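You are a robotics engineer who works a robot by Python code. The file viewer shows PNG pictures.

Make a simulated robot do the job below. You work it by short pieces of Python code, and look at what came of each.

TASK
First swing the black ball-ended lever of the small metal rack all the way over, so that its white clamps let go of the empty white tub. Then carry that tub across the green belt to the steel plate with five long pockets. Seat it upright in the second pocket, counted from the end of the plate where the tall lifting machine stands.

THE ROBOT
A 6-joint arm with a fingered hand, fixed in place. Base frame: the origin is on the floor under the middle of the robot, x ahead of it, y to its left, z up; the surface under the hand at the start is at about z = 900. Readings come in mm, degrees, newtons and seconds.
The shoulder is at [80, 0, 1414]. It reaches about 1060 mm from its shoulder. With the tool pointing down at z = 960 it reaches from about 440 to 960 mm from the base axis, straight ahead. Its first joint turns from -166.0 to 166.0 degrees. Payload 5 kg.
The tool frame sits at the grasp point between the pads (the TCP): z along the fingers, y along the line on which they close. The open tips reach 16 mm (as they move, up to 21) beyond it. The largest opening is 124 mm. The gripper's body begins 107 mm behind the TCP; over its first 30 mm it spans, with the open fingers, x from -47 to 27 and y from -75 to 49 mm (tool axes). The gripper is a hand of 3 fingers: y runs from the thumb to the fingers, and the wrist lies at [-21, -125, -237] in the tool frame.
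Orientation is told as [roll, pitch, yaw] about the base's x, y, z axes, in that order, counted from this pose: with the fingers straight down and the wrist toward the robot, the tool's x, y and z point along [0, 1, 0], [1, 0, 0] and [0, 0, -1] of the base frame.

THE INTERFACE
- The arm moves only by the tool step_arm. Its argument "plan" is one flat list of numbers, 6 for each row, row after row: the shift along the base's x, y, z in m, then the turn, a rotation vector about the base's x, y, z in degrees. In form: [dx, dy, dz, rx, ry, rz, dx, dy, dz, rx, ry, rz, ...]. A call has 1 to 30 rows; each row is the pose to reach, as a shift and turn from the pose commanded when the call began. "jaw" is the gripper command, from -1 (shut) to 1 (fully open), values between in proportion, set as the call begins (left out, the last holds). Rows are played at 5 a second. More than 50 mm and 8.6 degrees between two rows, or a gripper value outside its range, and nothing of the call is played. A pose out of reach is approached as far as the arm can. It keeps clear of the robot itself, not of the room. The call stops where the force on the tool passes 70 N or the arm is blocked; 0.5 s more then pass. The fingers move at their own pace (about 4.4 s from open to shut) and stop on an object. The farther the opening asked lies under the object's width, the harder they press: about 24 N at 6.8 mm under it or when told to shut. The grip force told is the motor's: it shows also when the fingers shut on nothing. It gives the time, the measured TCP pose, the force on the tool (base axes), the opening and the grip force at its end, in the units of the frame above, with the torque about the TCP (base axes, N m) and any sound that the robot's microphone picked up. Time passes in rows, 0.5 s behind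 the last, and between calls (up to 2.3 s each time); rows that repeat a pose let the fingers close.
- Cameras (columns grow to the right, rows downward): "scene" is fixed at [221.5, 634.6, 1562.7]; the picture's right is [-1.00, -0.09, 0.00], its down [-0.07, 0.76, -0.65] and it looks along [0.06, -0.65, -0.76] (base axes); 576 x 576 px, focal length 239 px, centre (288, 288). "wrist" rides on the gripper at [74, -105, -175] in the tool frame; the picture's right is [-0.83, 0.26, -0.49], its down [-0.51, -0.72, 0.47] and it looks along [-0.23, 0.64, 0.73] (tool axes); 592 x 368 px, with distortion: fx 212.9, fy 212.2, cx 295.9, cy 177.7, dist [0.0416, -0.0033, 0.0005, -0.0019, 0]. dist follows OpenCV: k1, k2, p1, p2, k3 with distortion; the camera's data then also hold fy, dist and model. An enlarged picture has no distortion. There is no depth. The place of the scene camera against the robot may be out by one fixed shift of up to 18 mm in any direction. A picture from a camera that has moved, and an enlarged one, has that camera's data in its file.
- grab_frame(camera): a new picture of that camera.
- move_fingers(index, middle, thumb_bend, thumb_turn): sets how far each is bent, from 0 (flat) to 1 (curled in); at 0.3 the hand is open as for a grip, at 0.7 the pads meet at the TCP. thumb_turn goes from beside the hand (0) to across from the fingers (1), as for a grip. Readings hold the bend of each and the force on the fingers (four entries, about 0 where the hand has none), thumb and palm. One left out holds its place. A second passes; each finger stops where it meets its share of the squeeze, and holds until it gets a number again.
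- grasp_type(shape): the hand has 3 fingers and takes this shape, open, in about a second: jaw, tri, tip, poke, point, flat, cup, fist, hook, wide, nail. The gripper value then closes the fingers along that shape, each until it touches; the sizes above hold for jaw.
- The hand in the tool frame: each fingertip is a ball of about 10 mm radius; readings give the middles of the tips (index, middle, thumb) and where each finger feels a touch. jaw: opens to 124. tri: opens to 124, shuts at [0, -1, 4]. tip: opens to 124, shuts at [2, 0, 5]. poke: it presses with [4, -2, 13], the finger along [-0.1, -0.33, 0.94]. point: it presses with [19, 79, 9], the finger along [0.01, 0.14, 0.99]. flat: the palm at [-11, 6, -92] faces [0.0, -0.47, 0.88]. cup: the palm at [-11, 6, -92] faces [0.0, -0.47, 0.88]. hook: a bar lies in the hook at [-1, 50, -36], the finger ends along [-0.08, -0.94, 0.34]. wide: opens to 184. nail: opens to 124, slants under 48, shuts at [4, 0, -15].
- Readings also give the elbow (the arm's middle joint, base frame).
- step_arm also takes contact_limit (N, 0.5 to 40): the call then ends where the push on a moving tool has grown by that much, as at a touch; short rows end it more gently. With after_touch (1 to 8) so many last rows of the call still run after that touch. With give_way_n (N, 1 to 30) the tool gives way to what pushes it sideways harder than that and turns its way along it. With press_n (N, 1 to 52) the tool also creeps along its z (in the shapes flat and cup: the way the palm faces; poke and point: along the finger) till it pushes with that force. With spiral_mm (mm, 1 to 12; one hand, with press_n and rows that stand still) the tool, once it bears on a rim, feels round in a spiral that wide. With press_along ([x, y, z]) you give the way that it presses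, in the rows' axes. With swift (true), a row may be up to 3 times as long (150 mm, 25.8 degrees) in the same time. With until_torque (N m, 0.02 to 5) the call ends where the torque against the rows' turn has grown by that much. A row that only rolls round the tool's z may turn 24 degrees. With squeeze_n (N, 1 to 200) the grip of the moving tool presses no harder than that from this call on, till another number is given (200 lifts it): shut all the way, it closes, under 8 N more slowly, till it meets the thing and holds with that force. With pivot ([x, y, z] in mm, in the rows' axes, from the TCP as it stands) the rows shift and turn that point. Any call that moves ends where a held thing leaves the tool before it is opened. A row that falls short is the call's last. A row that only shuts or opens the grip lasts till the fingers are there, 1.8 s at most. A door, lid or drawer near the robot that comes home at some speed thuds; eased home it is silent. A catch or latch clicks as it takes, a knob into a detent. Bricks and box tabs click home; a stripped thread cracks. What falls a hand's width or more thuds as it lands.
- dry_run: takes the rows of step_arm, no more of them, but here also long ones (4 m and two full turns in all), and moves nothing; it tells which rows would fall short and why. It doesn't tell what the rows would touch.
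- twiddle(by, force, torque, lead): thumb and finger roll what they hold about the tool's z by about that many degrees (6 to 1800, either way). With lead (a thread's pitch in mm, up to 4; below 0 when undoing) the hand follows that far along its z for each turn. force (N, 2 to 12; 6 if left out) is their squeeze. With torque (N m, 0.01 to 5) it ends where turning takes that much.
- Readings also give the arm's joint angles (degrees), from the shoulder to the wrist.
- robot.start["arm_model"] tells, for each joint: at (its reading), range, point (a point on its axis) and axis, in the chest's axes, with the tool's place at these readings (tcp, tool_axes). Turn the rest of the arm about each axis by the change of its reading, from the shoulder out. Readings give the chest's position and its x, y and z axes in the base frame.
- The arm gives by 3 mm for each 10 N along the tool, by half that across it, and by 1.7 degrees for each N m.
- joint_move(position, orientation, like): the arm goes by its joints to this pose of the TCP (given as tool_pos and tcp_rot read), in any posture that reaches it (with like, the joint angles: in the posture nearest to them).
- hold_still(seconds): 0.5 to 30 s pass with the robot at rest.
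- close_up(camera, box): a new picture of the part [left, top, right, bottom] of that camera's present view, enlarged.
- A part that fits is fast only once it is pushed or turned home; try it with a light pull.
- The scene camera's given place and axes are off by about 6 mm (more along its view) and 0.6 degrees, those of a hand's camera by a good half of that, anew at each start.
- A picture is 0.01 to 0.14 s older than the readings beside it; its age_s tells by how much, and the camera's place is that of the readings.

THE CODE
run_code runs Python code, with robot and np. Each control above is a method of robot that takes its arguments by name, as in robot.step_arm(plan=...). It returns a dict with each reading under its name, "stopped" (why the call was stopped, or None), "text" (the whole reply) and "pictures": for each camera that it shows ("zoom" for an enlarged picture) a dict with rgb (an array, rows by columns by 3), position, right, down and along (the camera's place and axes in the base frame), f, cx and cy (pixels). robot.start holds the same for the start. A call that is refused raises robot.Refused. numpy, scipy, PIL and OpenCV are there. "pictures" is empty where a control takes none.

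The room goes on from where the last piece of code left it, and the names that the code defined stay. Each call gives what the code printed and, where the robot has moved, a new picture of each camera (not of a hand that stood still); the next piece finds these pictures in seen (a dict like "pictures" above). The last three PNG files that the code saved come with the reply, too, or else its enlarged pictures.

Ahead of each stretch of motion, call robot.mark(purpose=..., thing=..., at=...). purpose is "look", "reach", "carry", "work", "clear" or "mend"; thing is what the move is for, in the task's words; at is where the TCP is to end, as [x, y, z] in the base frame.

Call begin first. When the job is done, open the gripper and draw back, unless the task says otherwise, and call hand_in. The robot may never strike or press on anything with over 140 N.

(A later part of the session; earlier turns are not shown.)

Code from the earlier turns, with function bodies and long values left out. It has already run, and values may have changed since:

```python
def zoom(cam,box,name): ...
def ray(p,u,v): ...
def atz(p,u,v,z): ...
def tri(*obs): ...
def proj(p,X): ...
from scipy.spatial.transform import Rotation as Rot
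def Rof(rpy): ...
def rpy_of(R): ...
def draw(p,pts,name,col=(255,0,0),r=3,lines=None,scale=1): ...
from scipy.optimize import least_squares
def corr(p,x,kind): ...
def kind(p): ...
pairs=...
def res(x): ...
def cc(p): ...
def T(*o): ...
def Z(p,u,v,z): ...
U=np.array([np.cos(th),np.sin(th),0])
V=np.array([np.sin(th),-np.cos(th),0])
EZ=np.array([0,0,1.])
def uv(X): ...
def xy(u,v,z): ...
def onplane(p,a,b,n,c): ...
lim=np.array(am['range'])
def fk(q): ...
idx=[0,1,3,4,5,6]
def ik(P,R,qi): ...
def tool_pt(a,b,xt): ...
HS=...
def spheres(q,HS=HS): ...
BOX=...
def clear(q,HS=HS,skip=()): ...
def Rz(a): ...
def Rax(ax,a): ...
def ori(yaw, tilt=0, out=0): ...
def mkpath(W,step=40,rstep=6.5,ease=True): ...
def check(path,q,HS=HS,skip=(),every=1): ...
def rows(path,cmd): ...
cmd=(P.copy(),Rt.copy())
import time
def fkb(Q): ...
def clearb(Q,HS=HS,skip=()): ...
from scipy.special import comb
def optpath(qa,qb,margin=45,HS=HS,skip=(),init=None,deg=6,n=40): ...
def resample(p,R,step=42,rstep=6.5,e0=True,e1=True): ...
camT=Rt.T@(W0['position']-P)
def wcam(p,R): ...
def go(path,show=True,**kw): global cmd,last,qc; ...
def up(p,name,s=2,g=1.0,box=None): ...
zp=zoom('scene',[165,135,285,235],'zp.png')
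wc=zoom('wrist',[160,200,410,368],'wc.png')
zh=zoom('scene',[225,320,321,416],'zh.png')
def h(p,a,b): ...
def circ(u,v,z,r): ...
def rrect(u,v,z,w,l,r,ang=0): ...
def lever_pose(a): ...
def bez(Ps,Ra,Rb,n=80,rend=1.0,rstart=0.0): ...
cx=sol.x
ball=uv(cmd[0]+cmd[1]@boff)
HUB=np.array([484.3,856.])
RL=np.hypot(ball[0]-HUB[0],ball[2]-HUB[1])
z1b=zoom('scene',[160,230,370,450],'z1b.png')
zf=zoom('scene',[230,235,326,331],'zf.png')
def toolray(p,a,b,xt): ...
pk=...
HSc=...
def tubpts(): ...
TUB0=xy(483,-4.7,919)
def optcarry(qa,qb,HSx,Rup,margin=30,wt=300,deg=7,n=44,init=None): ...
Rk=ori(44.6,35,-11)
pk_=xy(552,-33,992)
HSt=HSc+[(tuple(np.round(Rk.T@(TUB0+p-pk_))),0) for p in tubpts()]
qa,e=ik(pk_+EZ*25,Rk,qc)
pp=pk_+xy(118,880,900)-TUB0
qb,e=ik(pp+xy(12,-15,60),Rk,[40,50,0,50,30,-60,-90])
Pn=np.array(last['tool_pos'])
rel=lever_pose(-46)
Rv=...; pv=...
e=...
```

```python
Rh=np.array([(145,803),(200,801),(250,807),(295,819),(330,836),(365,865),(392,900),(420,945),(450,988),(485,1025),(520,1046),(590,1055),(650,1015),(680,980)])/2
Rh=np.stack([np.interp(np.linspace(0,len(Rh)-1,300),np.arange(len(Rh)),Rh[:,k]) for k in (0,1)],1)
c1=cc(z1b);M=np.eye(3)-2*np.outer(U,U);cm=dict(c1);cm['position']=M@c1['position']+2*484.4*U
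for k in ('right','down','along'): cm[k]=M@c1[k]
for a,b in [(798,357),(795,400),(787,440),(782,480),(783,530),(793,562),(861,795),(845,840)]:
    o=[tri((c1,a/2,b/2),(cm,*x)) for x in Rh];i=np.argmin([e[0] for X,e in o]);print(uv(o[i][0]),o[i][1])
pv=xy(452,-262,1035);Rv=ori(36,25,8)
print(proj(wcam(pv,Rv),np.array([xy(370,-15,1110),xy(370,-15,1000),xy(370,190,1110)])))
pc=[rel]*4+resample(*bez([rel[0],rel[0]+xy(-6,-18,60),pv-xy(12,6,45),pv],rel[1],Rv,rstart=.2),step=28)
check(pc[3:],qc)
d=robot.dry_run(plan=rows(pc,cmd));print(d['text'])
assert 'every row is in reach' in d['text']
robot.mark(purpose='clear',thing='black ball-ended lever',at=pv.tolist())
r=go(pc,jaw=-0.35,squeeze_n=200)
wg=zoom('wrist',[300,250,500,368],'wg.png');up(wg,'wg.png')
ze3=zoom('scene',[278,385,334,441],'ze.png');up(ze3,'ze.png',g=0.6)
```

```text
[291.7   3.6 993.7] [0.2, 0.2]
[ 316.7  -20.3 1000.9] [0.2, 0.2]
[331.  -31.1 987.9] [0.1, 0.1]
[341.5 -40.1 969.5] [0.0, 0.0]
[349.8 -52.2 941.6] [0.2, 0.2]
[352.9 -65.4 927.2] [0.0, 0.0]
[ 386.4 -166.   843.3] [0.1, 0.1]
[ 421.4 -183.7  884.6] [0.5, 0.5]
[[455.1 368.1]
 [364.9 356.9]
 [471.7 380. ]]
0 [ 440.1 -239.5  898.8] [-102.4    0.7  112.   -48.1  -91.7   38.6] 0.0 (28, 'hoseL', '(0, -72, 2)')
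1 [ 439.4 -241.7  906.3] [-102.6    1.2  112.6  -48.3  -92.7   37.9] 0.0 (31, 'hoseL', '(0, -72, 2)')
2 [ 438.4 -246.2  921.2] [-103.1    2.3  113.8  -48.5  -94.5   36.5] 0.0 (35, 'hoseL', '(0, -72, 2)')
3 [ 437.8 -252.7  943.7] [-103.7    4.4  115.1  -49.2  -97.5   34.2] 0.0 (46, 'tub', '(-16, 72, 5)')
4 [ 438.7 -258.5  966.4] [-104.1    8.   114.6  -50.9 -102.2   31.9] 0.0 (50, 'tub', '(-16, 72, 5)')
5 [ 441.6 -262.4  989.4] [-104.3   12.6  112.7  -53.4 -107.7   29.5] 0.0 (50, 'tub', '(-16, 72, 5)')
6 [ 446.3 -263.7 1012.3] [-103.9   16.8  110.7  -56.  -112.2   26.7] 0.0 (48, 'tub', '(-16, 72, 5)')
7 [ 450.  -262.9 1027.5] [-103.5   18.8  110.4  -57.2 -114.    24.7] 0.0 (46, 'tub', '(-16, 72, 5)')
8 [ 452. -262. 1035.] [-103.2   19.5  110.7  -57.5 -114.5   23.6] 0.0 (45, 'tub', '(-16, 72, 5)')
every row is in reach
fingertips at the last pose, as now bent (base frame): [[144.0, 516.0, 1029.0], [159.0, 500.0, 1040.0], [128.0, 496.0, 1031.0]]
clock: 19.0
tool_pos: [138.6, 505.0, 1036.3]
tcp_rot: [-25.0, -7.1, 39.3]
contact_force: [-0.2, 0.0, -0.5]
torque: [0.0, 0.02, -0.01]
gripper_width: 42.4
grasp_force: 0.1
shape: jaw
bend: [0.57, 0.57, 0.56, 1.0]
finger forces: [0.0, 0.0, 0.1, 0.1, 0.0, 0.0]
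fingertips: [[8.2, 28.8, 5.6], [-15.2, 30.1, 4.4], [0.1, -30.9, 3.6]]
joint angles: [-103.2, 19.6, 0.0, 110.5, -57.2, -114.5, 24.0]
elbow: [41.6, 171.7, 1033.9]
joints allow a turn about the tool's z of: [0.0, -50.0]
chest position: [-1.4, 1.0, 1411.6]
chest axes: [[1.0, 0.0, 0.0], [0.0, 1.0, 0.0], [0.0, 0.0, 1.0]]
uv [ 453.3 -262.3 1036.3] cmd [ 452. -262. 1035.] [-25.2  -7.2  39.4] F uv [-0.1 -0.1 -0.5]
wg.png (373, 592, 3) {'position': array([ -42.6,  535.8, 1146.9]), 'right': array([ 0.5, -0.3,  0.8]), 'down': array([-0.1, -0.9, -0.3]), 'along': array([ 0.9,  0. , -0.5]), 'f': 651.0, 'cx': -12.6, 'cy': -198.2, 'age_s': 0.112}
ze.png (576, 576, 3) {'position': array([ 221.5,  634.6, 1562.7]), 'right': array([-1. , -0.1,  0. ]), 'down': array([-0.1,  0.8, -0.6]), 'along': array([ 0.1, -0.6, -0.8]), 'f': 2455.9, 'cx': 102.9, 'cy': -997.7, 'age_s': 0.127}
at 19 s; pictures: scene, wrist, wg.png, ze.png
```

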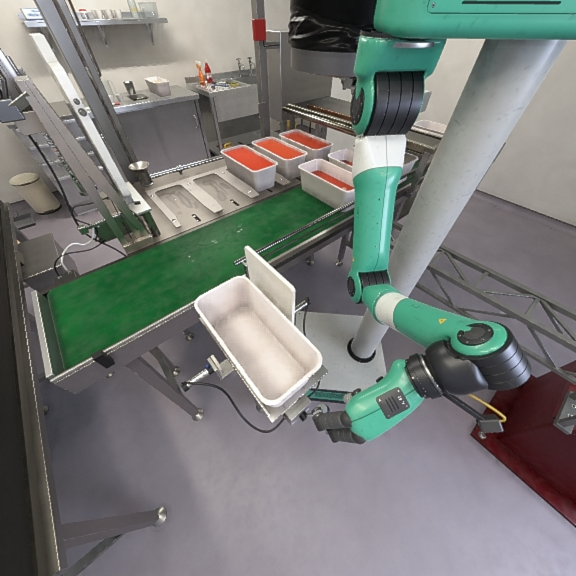

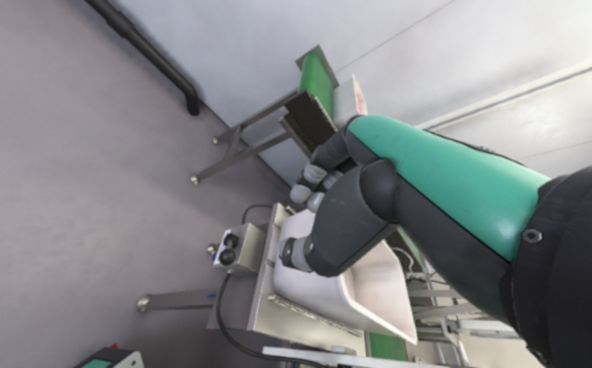

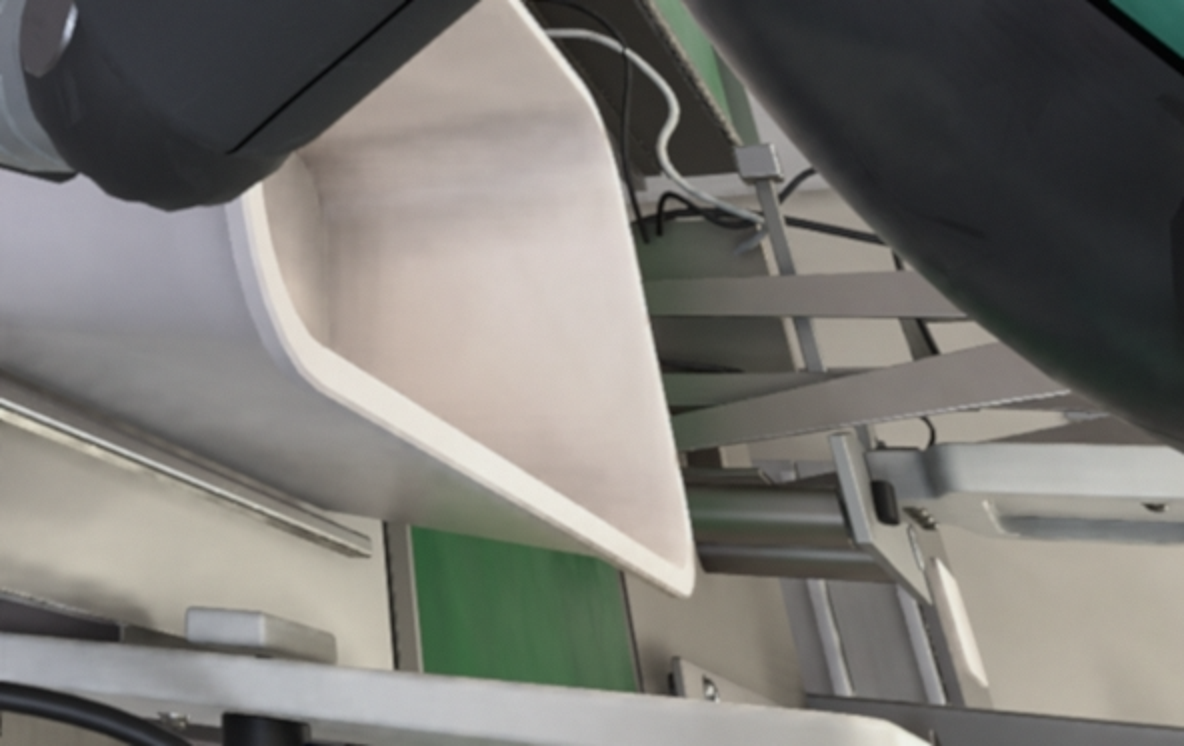

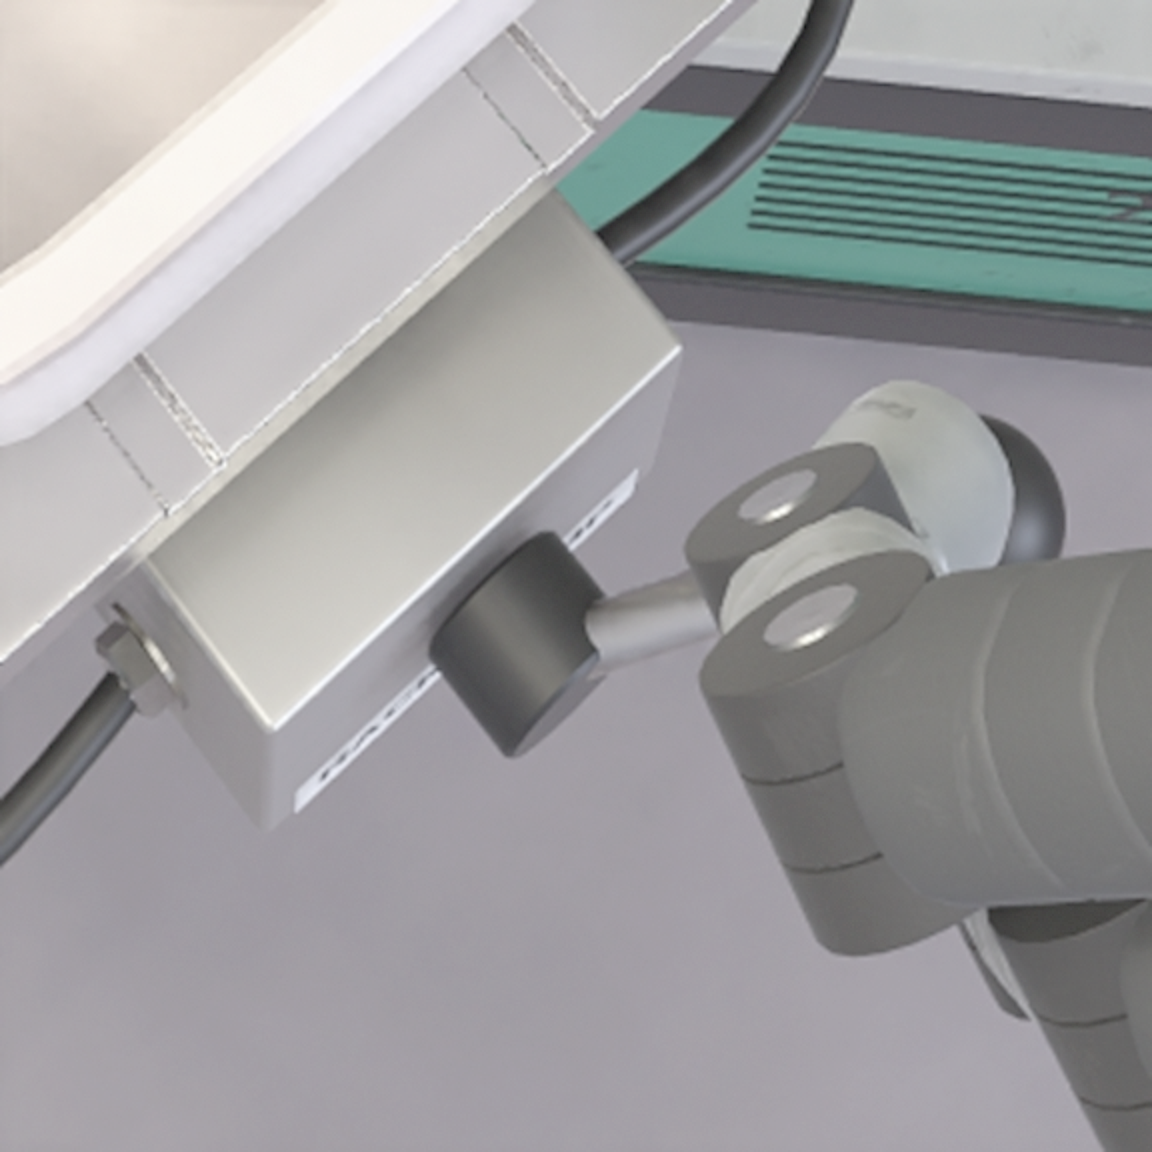

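```python
pairs['A'].append(h(wg,711,690));pairs['tip1a'].append(h(wg,679,657));pairs['shelf'].append(h(wg,841,434));pairs['shelf2'].append(h(wg,868,544))
sol=least_squares(res,cx,loss='soft_l1');cx=sol.x;print(np.round(cx,2).tolist(),sol.cost)
for n in ['ball','boxa','boxb','rackc','A','tip1a','shelf','shelf2','C','E','D']: X,e=T(*pairs[n]);print(n,uv(X),e)
for uu in [360,365,370,375]:
    E=onplane(zf,742/2,690/2,U,uu);print(uv(E),uv(onplane(zf,450/2,385/2,U,uu)),uv(onplane(zf,173/2,155/2,U,uu)),'| wrist',[uv(onplane(wg,a/2,b/2,V,uv(E)[1])) for a,b in [(400,671),(400,727),(850,714)]])
wh=zoom('wrist',[180,190,380,330],'wh.png')
draw(cc(wh),[xy(HUB[0]+RL*np.sin(np.radians(-42)),ball[1],HUB[1]+RL*np.cos(np.radians(-42)))],'wh.png',lines=[rrect(483,-4.7,1040,165,354,33)],scale=2)
draw(cc(wg),None,'wg.png',lines=[rrect(483,-4.7,1040,165,354,33)],scale=2)
z1c=zoom('scene',[160,230,370,450],'z1c.png')
draw(cc(z1c),None,'z1c.png',lines=[rrect(483,-4.7,1040,165,354,33)],scale=2)
```

```text
[8.73, -1.37, -12.22, 0.42, 0.12, -0.24, -0.39, 0.18, -0.85, -0.35, 0.02, 0.07] 12.521029871712486
ball [ 527.8 -234.6  900.5] [0.2, 0.1, 0.1]
boxa [ 519.  -194.4  876.8] [0.1, 0.1]
boxb [ 450.6 -194.3  876.5] [0.1, 0.1]
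rackc [ 561.6 -175.   918. ] [0.2, 0.2]
A [417.  748.8 923.7] [0.5, 1.2, 0.8]
tip1a [429.5 694.7 920. ] [1.3, 0.9, 0.5]
shelf [ 544.7  675.3 1043.6] [1.4, 0.7, 1.0]
shelf2 [ 491.   676.8 1042.4] [0.4, 1.3, 1.7]
C [ 218.1 1029.3  918.5] [0.1, 0.1]
E [219.5 748.4 922.8] [0.0, 0.0]
D [   5.7 1037.6  914.6] [0.1, 0.1]
[ 360.    -3.3 1080.6] [ 360.    99.2 1091.8] [ 360.   216.3 1081.6] | wrist [array([368.6,  -3.3, 996.7]), array([357.8,  -3.3, 995.6]), array([ 368.9,   -3.3, 1095.3])]
[ 365.    -9.1 1090.1] [ 365.    91.4 1101. ] [ 365.   206.2 1091. ] | wrist [array([368.3,  -9.1, 998.8]), array([357.6,  -9.1, 997.7]), array([ 368.6,   -9.1, 1096. ])]
[ 370.   -14.8 1099.5] [ 370.    83.6 1110.2] [ 370.   196.  1100.4] | wrist [array([ 367.9,  -14.8, 1000.9]), array([357.4, -14.8, 999.8]), array([ 368.2,  -14.8, 1096.7])]
[ 375.   -20.6 1109. ] [ 375.    75.8 1119.5] [ 375.   185.8 1109.9] | wrist [array([ 367.6,  -20.6, 1003.1]), array([ 357.2,  -20.6, 1002. ]), array([ 367.9,  -20.6, 1097.4])]
wh.png (373, 592, 3) {'position': array([ -42.6,  535.8, 1146.9]), 'right': array([ 0.5, -0.3,  0.8]), 'down': array([-0.1, -0.9, -0.3]), 'along': array([ 0.9,  0. , -0.5]), 'f': 578.2, 'cx': 337.2, 'cy': -33.2, 'age_s': 0.112}
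z1c.png (576, 576, 3) {'position': array([ 221.5,  634.6, 1562.7]), 'right': array([-1. , -0.1,  0. ]), 'down': array([-0.1,  0.8, -0.6]), 'along': array([ 0.1, -0.6, -0.8]), 'f': 625.1, 'cx': 348.2, 'cy': 151.9, 'age_s': 0.127}
at 19 s; pictures: wh.png, wg.png, z1c.png
```

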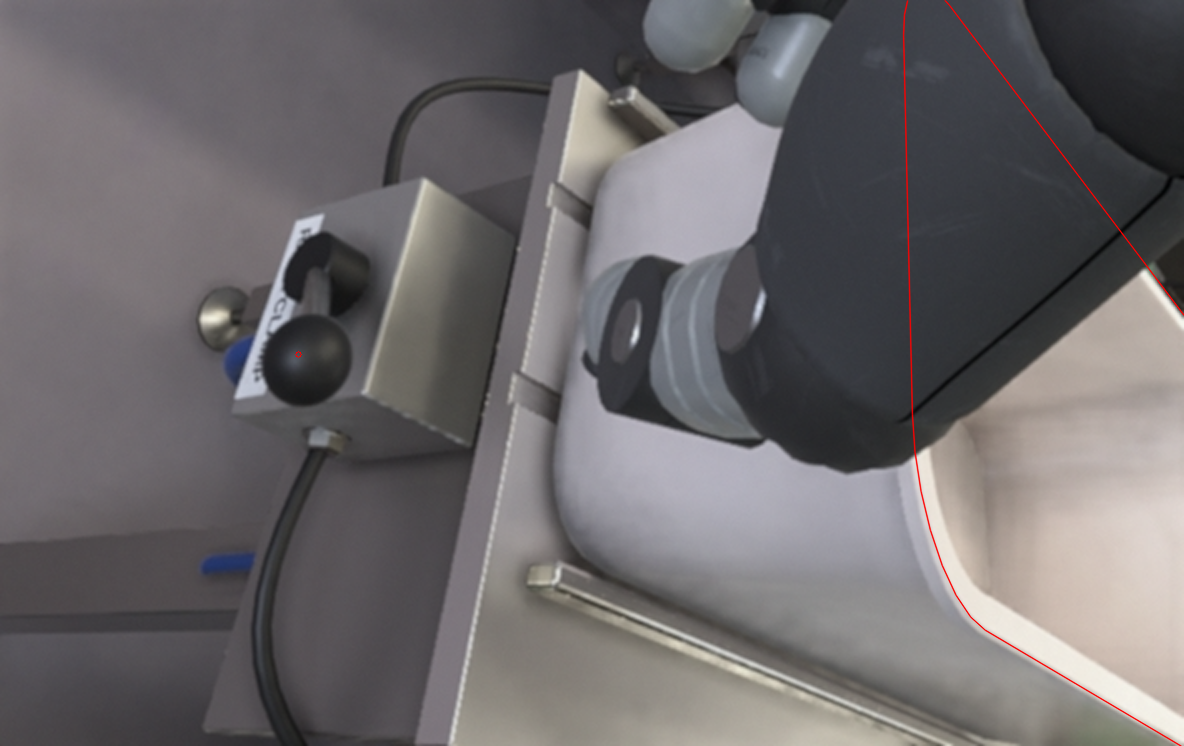

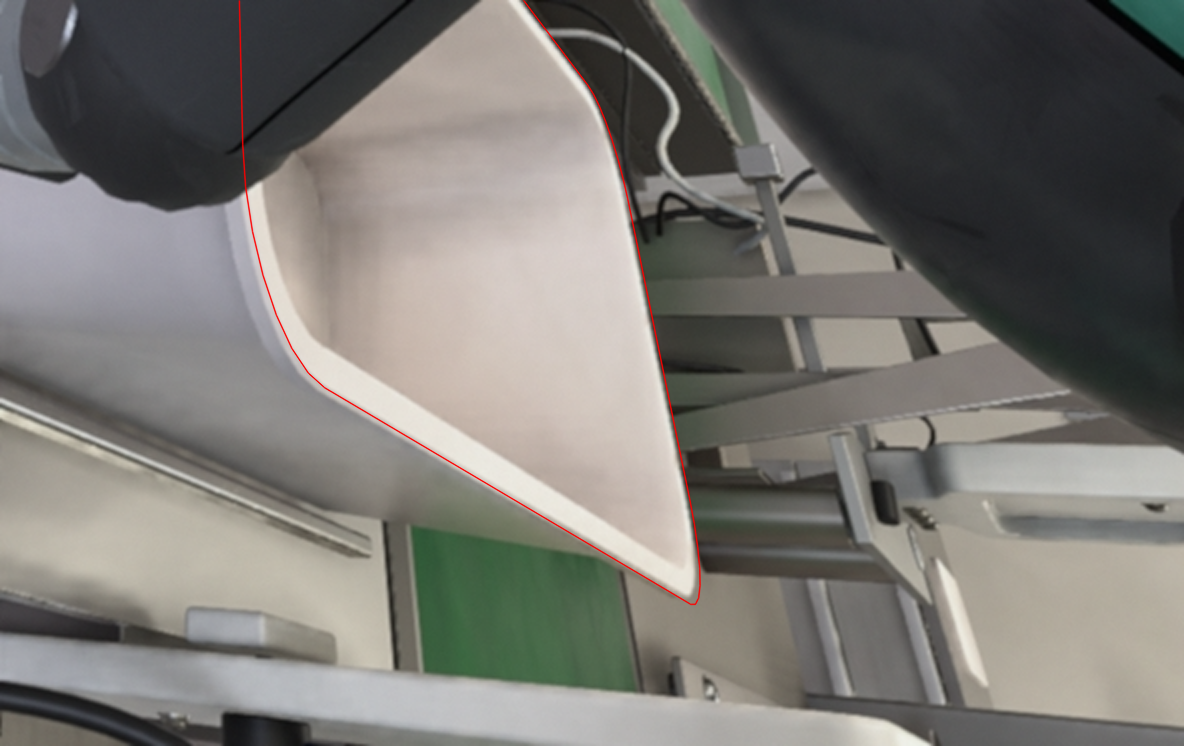

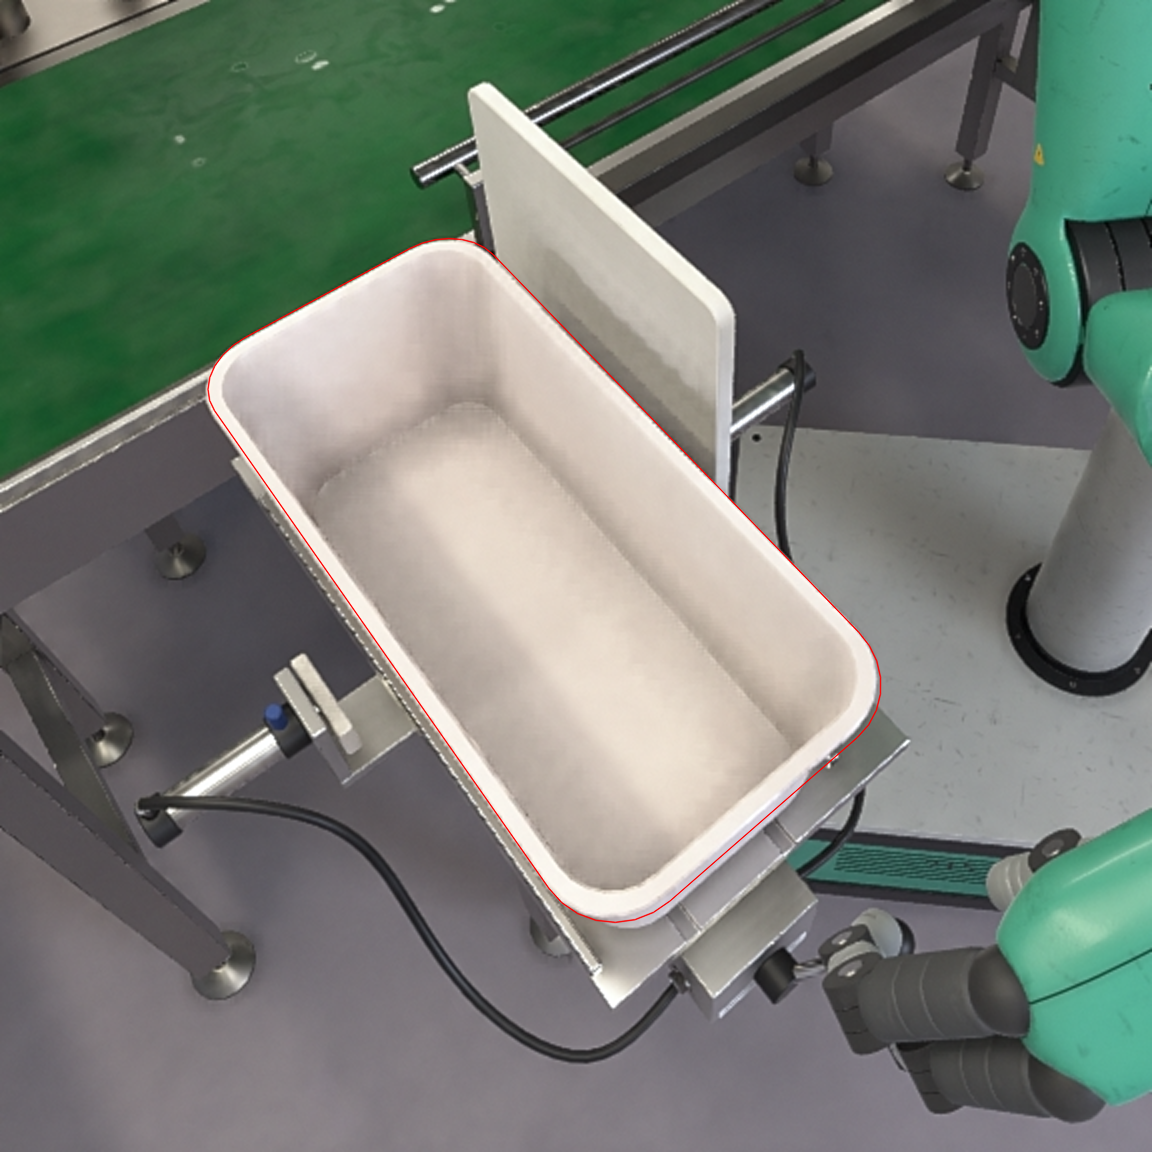

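```python
for k in ['board2','board3','hoseL2']: BOX.pop(k)
BOX['board']=([356,-15,900],[370,202,1110]);BOX['hoseL2']=([295,-45,960],[345,5,1006]);BOX['hoseL3']=([335,-80,900],[360,-30,985])
BOX['cylR']=([589,-32,900],[700,30,992])
TUB0=xy(484,-4,919)
for tilt in (22,25,28,31):
    Rk=ori(44.6,tilt,-12);pk_=xy(552,-40,978)
    q,e=ik(pk_,Rk,qc);print(tilt,q[idx],clear(q,HSc,('tub','cylR')),clear(q,HSc,('tub',)))
    q,e=ik(pk_+xy(118,897,900)-TUB0,Rk,[40,50,0,50,30,-60,-90]);print('   ',q[idx],e>1)
Rk=ori(44.6,28,-12);pk_=xy(552,-40,978)
HSt=HSc+[(tuple(np.round(Rk.T@(TUB0+p-pk_)).tolist()),0) for p in tubpts()]
qa,e=ik(pk_+EZ*75,Rk,qc);print(qa,e,clear(qa,HSt,('tub',)))
pp=pk_+xy(118,885,900)-TUB0
qb,e=ik(pp+xy(8,-10,60),Rk,[40,50,0,50,30,-60,-90]);print(qb,e,clear(qb,HSt,('tub',)))
qa,e=ik(pk_+EZ*25,Rk,qc)
for wt in (150,):
    Q,cst=optcarry(qa,qb,HSt,Rk.T@EZ,wt=wt);print(cst)
    p_,R_,_=fkb(Q)
    for i in range(0,len(Q),2): print(uv(p_[i]),uv(np.degrees(Rot.from_matrix(R_[i]@Rk.T).as_rotvec())),Q[i][idx],clear(Q[i],HSt,('tub',)))
```

```text
22 [ -66.7   15.2  114.3  -30.1 -109.3    1.8] (7, 'board', 'fore0.5') (-1, 'cylR', '(-3, 27, -40)')
    [ 41.   54.7  41.7  24.3 -74.1 -92.6] False
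25 [ -68.2   15.5  113.1  -33.4 -109.2    1.2] (14, 'board', 'fore0.5') (-1, 'cylR', '(-3, 27, -40)')
    [ 40.9  51.4  47.5  24.1 -73.6 -92.8] False
28 [ -69.6   15.7  111.9  -36.6 -109.1    0.6] (21, 'cylL', 'fore0.2') (0, 'cylR', '(-3, 27, -40)')
    [ 40.8  48.6  52.2  23.9 -72.5 -93.2] False
31 [ -70.9   15.9  110.5  -39.8 -108.9    0. ] (22, 'cylL', 'fore0.2') (1, 'cylR', '(-3, 27, -40)')
    [ 40.7  46.   56.2  23.9 -71.1 -93.8] False
[ -69.7   20.7    0.   116.6  -39.5 -115.    -6.1] 12.525784414211689 (15, 'cylL', 'upper1.0')
[ 40.   46.7   0.   65.3  22.6 -82.5 -87.9] 1.537315719206615e-11 (40, 'belt', '(140.0, -20.0, -3.0)')
28530.058308621145
[ 552.  -40. 1003.] [0. 0. 0.] [ -69.6   17.6  113.6  -37.5 -112.    -1.8] (12, 'rack', '(140.0, -20.0, -3.0)')
[ 557.4  -59.4 1029. ] [-1.9  4.7  3.5] [ -73.1   18.   115.9  -41.  -110.    -3.5] (23, 'rack', '(131.0, -130.0, 25.0)')
[ 559.2  -28.2 1062.1] [-0.2  9.5  6.4] [ -69.3   16.3  124.2  -38.  -107.9   -8.7] (24, 'cylR', '(-4.0, 10.0, 68.0)')
[ 562.2   30.4 1093.2] [ 1.  12.7  9.2] [ -60.6   15.4  131.6  -30.9 -106.6  -16.4] (27, 'board', '(51.0, -167.0, -61.0)')
[ 565.2  100.4 1117.7] [ 0.6 14.1 11.8] [ -49.6   16.1  135.6  -22.1 -106.1  -25.1] (26, 'cylL', 'upper1.0')
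[ 565.5  173.4 1133.3] [-0.9 13.6 13.7] [ -38.3   18.1  136.   -13.7 -106.4  -33.4] (30, 'board', 'fore0.4')
[ 559.9  242.6 1140.1] [-2.2 11.6 14.4] [ -28.4   20.5  134.2   -7.  -107.3  -40.1] (27, 'board', 'fore0.3')
[ 547.6  300.9 1139.1] [-2.5  8.9 13.8] [ -20.8   22.6  131.4   -2.9 -108.5  -44.8] (28, 'board', '(114.0, -141.0, -10.0)')
[ 530.6  343.7 1132.2] [-2.1  6.2 11.7] [ -15.5   23.7  128.9   -1.3 -109.6  -47.3] (31, 'board', 'fore0.3')
[ 511.7  370.9 1121.9] [-1.4  3.9  8.5] [ -12.4   23.8  127.4   -1.8 -110.5  -47.8] (35, 'board', 'fore0.3')
[ 492.6  386.9 1110.9] [-0.8  2.3  4.7] [ -10.6   23.   127.    -3.6 -111.   -47.2] (39, 'board', 'fore0.3')
[ 474.5  398.6 1101.3] [-0.6  1.3  0.8] [  -9.2   21.9  127.1   -5.6 -111.   -46.2] (29, 'lift', '(-216.0, 9.0, 47.0)')
[ 457.9  413.4 1094.1] [-0.7  0.7 -2.4] [  -7.4   21.   127.    -6.8 -110.5  -45.7] (29, 'lift', '(-207.0, 23.0, 39.0)')
[ 443.   437.5 1089.1] [-0.9  0.3 -4.6] [  -4.4   21.1  125.8   -6.5 -109.5  -46.4] (39, 'lift', '(-207.0, 23.0, 39.0)')
[ 428.2  474.7 1085.5] [-0.8 -0.3 -5.4] [   0.2   22.3  122.8   -4.3 -108.   -48.7] (42, 'rail', 'upper1.0')
[ 409.8  525.7 1082.6] [-0.4 -0.8 -5. ] [   6.3   24.9  117.8   -0.3 -106.1  -52.7] (30, 'rail', 'upper1.0')
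[ 383.6  586.3 1079.9] [ 0.2 -1.1 -3.9] [  13.4   28.4  111.     4.8 -103.7  -58. ] (30, 'rail', 'upper1.0')
[ 348.5  648.3 1076.4] [ 0.7 -0.8 -2.5] [  20.6   32.3  103.2   10.2 -100.8  -64. ] (44, 'lift', '(-3, 38, -97)')
[ 309.2  702.9 1069.8] [ 0.9 -0.2 -1.6] [ 26.9  35.7  95.4  14.7 -97.5 -69.7] (61, 'rail', 'upper1.0')
[ 274.   745.4 1057.4] [ 0.5  0.1 -1.2] [ 31.5  38.1  88.3  17.5 -93.6 -74.7] (73, 'rail', 'upper1.0')
[ 247.1  778.4 1039.3] [-0.1 -0.1 -1.2] [ 34.4  39.9  81.5  18.8 -89.2 -79. ] (60, 'belt', '(140.0, -20.0, -3.0)')
[ 218.8  814.1 1022. ] [-0.3 -0.5 -0.6] [ 37.4  43.2  72.5  20.4 -84.7 -84.1] (42, 'belt', '(140.0, -20.0, -3.0)')
at 19 s; pictures: none, as the robot has not moved
```

```python
for vv in (-24,-28,-32):
    print(vv,[uv(onplane(wg,a/2,b/2,V,vv)) for a,b in [(265,611),(187,607),(265,645)]],[uv(onplane(z1c,a/2,b/2,V,vv)) for a,b in [(354,729),(340,738),(360,747)]])
print(uv(Z(zh,100/2,410/2,1039)),uv(Z(zh,70/2,460/2,1039)),uv(Z(wc,560/2,385/2,921)),uv(Z(wc,570/2,128/2,1039)))
W2=[[*uv(cmd[0]),36,25,8],[478,-222,1068,38,26,8],[522,-165,1082,41,27,6],[556,-105,1076,44,28,2],[561.5,-78,1046,44.6,28,-3],[557,-60,1012,44.6,28,-8],[550,-44,981,44.6,28,-12]]
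pd=mkpath(W2,step=22)
HSo=[((8,23,5),10),((-16,23,5),10),((0,-23,4),10),((8,28,-10),13),((-17,28,-10),13),((8,34,-40),15),((-20,34,-40),15),((-3,36,-70),27),((-3,38,-97),32),((0,-25,-15),13),((0,-38,-55),18),((0,-31,-88),21),((0,-26,-113),22)]+HS[10:]
q=qc
rim=rrect(484,-4,1037,155,343,28);rim=np.concatenate([np.linspace(rim[i],rim[i+1],60) for i in range(len(rim)-1)])
for p,R in pd:
    q,e=ik(p,R,q);S,N=spheres(q,HSo);dd=np.linalg.norm(S[:,None,:3]-rim[None],axis=2).min(1)-S[:,3]-5
    print(uv(p),q[idx],e>1,clear(q,HSo,('tub',)),round(dd.min()),N[dd.argmin()])
```

```text
-24 [array([376.8, -24. , 970.1]), array([376.3, -24. , 948. ]), array([369.9, -24. , 969.8])] [array([590.5, -24. , 991.7]), array([597.5, -24. , 992.4]), array([592. , -24. , 972.1])]
-28 [array([376.4, -28. , 971.9]), array([376., -28., 950.]), array([369.6, -28. , 971.7])] [array([ 590.8,  -28. , 1000.1]), array([ 597.7,  -28. , 1000.8]), array([592.3, -28. , 980.8])]
-32 [array([376.1, -32. , 973.7]), array([375.6, -32. , 952.1]), array([369.4, -32. , 973.5])] [array([ 591.1,  -32. , 1008.5]), array([ 597.8,  -32. , 1009.3]), array([592.5, -32. , 989.5])]
[ 556.   -31.3 1039. ] [ 565.5  -36.3 1039. ] [546.  10. 921.] [ 566.  -106.1 1039. ]
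[ 454.8 -257.3 1039.5] [-102.7   19.5  111.5  -57.6 -114.5   22.4] False (102, 'cylL', 'upper1.0') 49 (-16, 23, 5)
[ 460.6 -247.9 1048.3] [-101.5   19.6  113.   -57.6 -114.3   20. ] False (99, 'cylL', 'upper1.0') 42 (-16, 23, 5)
[ 470.  -233.4 1060.5] [ -99.7   19.7  115.1  -57.4 -114.    16.5] False (93, 'cylL', 'upper1.0') 34 (-16, 23, 5)
[ 481.  -218.  1070.1] [ -97.4   19.8  116.8  -56.6 -113.5   13.2] False (86, 'cylL', 'upper1.0') 31 (-16, 23, 5)
[ 493.5 -202.  1076. ] [ -94.9   19.9  118.   -55.2 -112.8   10.4] False (78, 'cylL', 'upper1.0') 27 (0, -23, 4)
[ 506.5 -185.6 1079.4] [ -92.1   20.   118.9  -53.5 -112.     7.9] False (70, 'cylL', 'upper1.0') 22 (0, -23, 4)
[ 519.3 -168.8 1081.6] [ -89.2   20.   119.5  -51.6 -111.2    5.4] False (62, 'cylL', 'upper1.0') 24 (8, 23, 5)
[ 531.3 -151.4 1083.5] [ -86.4   20.1  120.1  -49.7 -110.4    2.9] False (54, 'cylL', 'upper1.0') 26 (8, 23, 5)
[ 542.3 -133.3 1084.1] [ -83.5   20.1  120.5  -47.7 -109.8    0.5] False (46, 'cylL', 'upper1.0') 26 (8, 23, 5)
[ 551.9 -114.8 1080.7] [ -80.5   20.   120.5  -45.5 -109.3   -1.4] False (38, 'cylL', 'upper1.0') 24 (8, 23, 5)
[ 558.5  -97.6 1070.4] [ -77.8   19.7  119.7  -43.4 -109.2   -2.4] False (33, 'cylL', 'upper1.0') 18 (8, 23, 5)
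[ 561.3  -83.8 1054.7] [ -75.6   19.2  118.3  -41.6 -109.3   -2.3] False (30, 'cylL', 'upper1.0') 9 (8, 23, 5)
[ 561.   -72.6 1036.7] [ -73.9   18.5  116.7  -40.2 -109.5   -1.7] False (30, 'cylL', 'upper1.0') 7 (-16, 23, 5)
[ 558.2  -63.  1018. ] [ -72.6   17.8  115.   -39.1 -109.8   -0.9] False (21, 'cylR', '(-16, 23, 5)') 8 (-17, 28, -10)
[554.3 -53.6 999.4] [ -71.4   16.9  113.5  -38.  -109.8   -0.1] False (5, 'cylR', '(-16, 23, 5)') 13 (-3, 36, -70)
[551.4 -47.2 987.1] [ -70.5   16.2  112.6  -37.3 -109.8    0.4] False (-2, 'cylR', '(-17, 28, -10)') 7 (-3, 36, -70)
[550. -44. 981.] [ -70.1   15.9  112.1  -37.  -109.7    0.6] False (-3, 'cylR', '(-17, 28, -10)') 6 (-3, 36, -70)
at 19 s; pictures: none, as the robot has not moved
```

```python
BOX['cylR']=([589,-26,900],[700,40,976])
W2[-1]=[551,-42,979,44.6,28,-12]
pd=mkpath(W2,step=22)
d=robot.dry_run(plan=rows(pd,cmd));print(d['text'])
assert 'every row is in reach' in d['text']
robot.mark(purpose='reach',thing='empty white tub',at=pd[-1][0].tolist())
r=go(pd,jaw=-0.56)
zg=zoom('scene',[185,270,335,420],'zg.png');up(zg,'zg.png')
wi=zoom('wrist',[150,100,450,340],'wi.png');up(wi,'wi.png')
```

```text
every row is in reach
fingertips at the last pose, as now bent (base frame): [[382.0, 439.0, 966.0], [396.0, 424.0, 977.0], [340.0, 397.0, 983.0]]
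clock: 22.8
tool_pos: [363.6, 418.1, 979.8]
tcp_rot: [-28.5, 10.4, 38.9]
contact_force: [-0.4, -0.1, 0.2]
torque: [0.02, -0.01, 0.02]
gripper_width: 27.5
grasp_force: 0.0
shape: jaw
bend: [0.62, 0.61, 0.61, 1.0]
finger forces: [0.0, 0.1, 0.0, 0.0, 0.1, 0.1]
fingertips: [[7.9, 23.1, 4.7], [-14.7, 22.6, 5.9], [0.1, -23.9, 3.9]]
joint angles: [-70.0, 15.8, 0.0, 111.7, -36.8, -109.1, 0.9]
elbow: [132.0, 140.0, 1024.2]
joints allow a turn about the tool's z of: [40.0, -40.0]
chest position: [-1.4, 1.1, 1411.6]
chest axes: [[1.0, 0.0, 0.0], [0.0, 1.0, -0.0001], [0.0, 0.0001, 1.0]]
uv [552.5 -42.4 979.8] cmd [551. -42. 979.] [-28.5  10.6  38.9] F uv [-0.4 -0.2  0.2]
zg.png (576, 576, 3) {'position': array([ 221.5,  634.6, 1562.7]), 'right': array([-1. , -0.1,  0. ]), 'down': array([-0.1,  0.8, -0.6]), 'along': array([ 0.1, -0.6, -0.8]), 'f': 916.9, 'cx': 395.5, 'cy': 69.1, 'age_s': 0.13}
wi.png (373, 592, 3) {'position': array([ 206.2,  480.4, 1114.9]), 'right': array([ 0.6, -0.1,  0.8]), 'down': array([-0.2, -1. , -0. ]), 'along': array([ 0.8, -0.1, -0.6]), 'f': 335.7, 'cx': 288.9, 'cy': 122.2, 'age_s': 0.114}
at 23 s; pictures: scene, wrist, zg.png, wi.png
```

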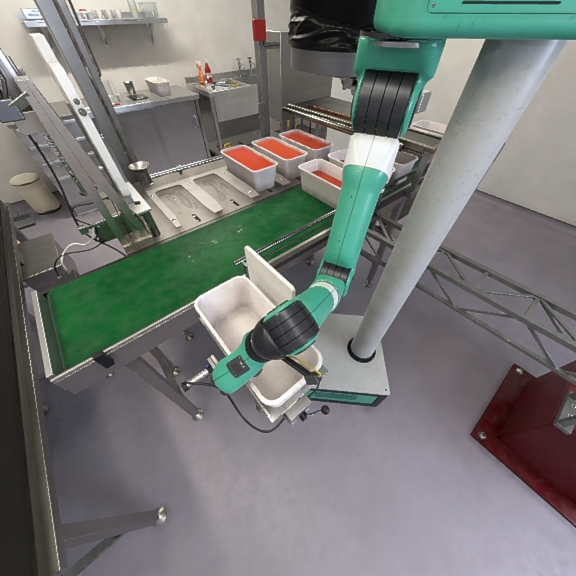

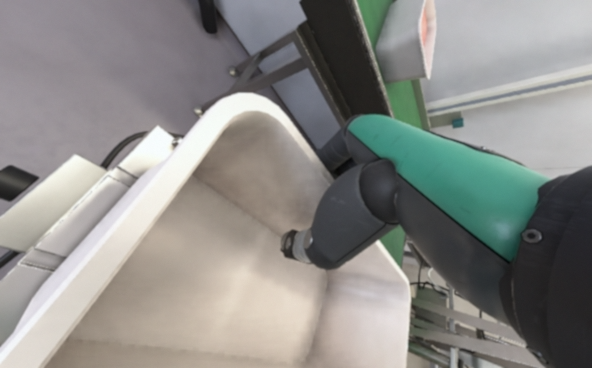

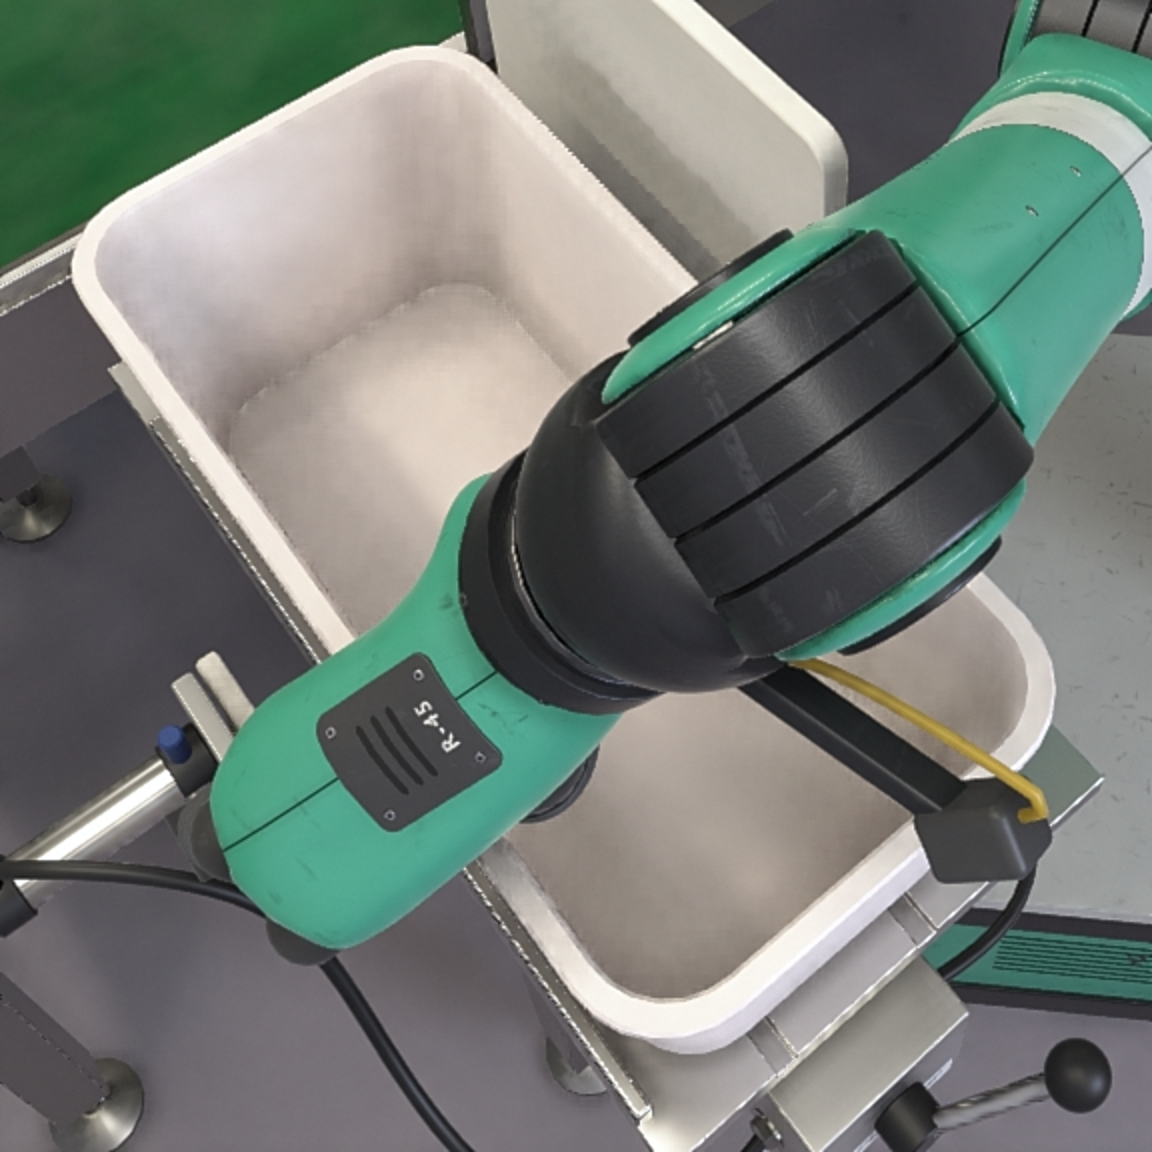

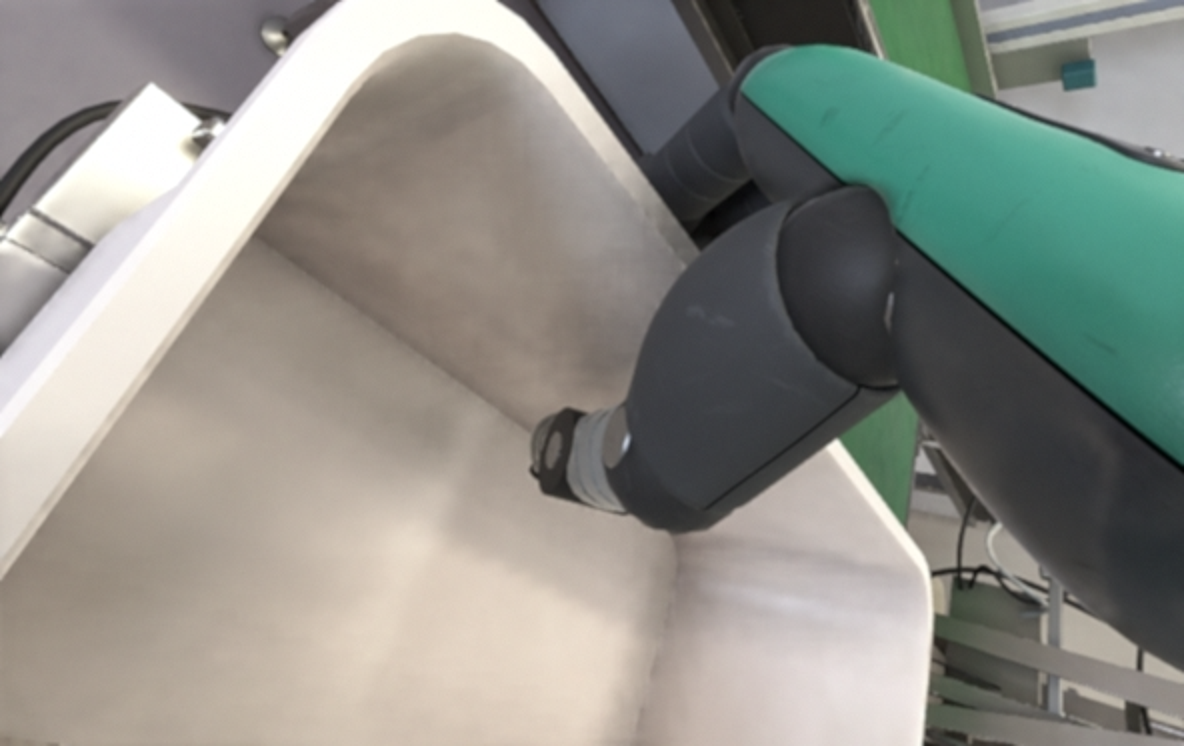

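```python
Wpre=robot.grab_frame(camera='wrist')['pictures']['wrist']
X,e=T(h(zg,1078,1074),h(wh,307,359));b=uv(X);print('lever',b,e,np.degrees(np.arctan2(b[0]-484.8,b[2]-854)))
pk_=xy(552,-42,979)
r=go([(pk_,Rk)]*7,jaw=-1)
Wgr=robot.grab_frame(camera='wrist')['pictures']['wrist']
draw(cc(Wpre),None,'a.png',lines=[np.concatenate([np.linspace(a,b,10) for a,b in zip(rrect(484,-4,1039,164,352,33)[:-1],rrect(484,-4,1039,164,352,33)[1:])])],scale=2)
draw(cc(Wgr),None,'b.png',lines=[np.concatenate([np.linspace(a,b,10) for a,b in zip(rrect(484,-4,1039,164,352,33)[:-1],rrect(484,-4,1039,164,352,33)[1:])])],scale=2)
zg2=zoom('scene',[185,270,335,420],'zg.png');draw(cc(zg2),None,'zg.png',lines=[rrect(484,-4,1039,164,352,33)],scale=2)
```

```text
lever [ 442.1 -234.   903.3] [0.0, 0.0] -40.8629143492321
clock: 25.1
tool_pos: [365.0, 417.7, 979.9]
tcp_rot: [-28.4, 10.2, 39.0]
contact_force: [-0.4, 0.2, 0.2]
mean force: [0.14, -0.12, -0.07]
torque: [0.08, -0.03, 0.04]
gripper_width: 0.1
grasp_force: 23.7
shape: jaw
bend: [0.7, 0.7, 0.7, 1.0]
finger forces: [14.7, 5.8, 0.1, 0.0, 20.4, 0.0]
fingertips: [[5.8, 6.8, 4.3], [-16.5, 8.6, 3.4], [-0.8, -9.0, 2.5]]
touch: [[6.9, 1.2, 5.1], [-15.1, 0.6, 4.2], [0.3, -0.5, 1.9]]
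joint angles: [-69.9, 15.8, 0.0, 111.7, -36.8, -108.8, 1.0]
elbow: [132.0, 140.0, 1024.2]
joints allow a turn about the tool's z of: [40.0, -40.0]
chest position: [-1.4, 1.1, 1411.6]
chest axes: [[1.0, 0.0, 0.0], [0.0, 1.0, -0.0001], [0.0, 0.0001, 1.0]]
uv [553.2 -41.1 979.9] cmd [552. -42. 979.] [-28.5  10.6  38.9] F uv [-0.1 -0.4  0.2]
zg.png (576, 576, 3) {'position': array([ 221.5,  634.6, 1562.7]), 'right': array([-1. , -0.1,  0. ]), 'down': array([-0.1,  0.8, -0.6]), 'along': array([ 0.1, -0.6, -0.8]), 'f': 916.9, 'cx': 395.5, 'cy': 69.1, 'age_s': 0.114}
at 25 s; pictures: scene, wrist, a.png, b.png, zg.png
```

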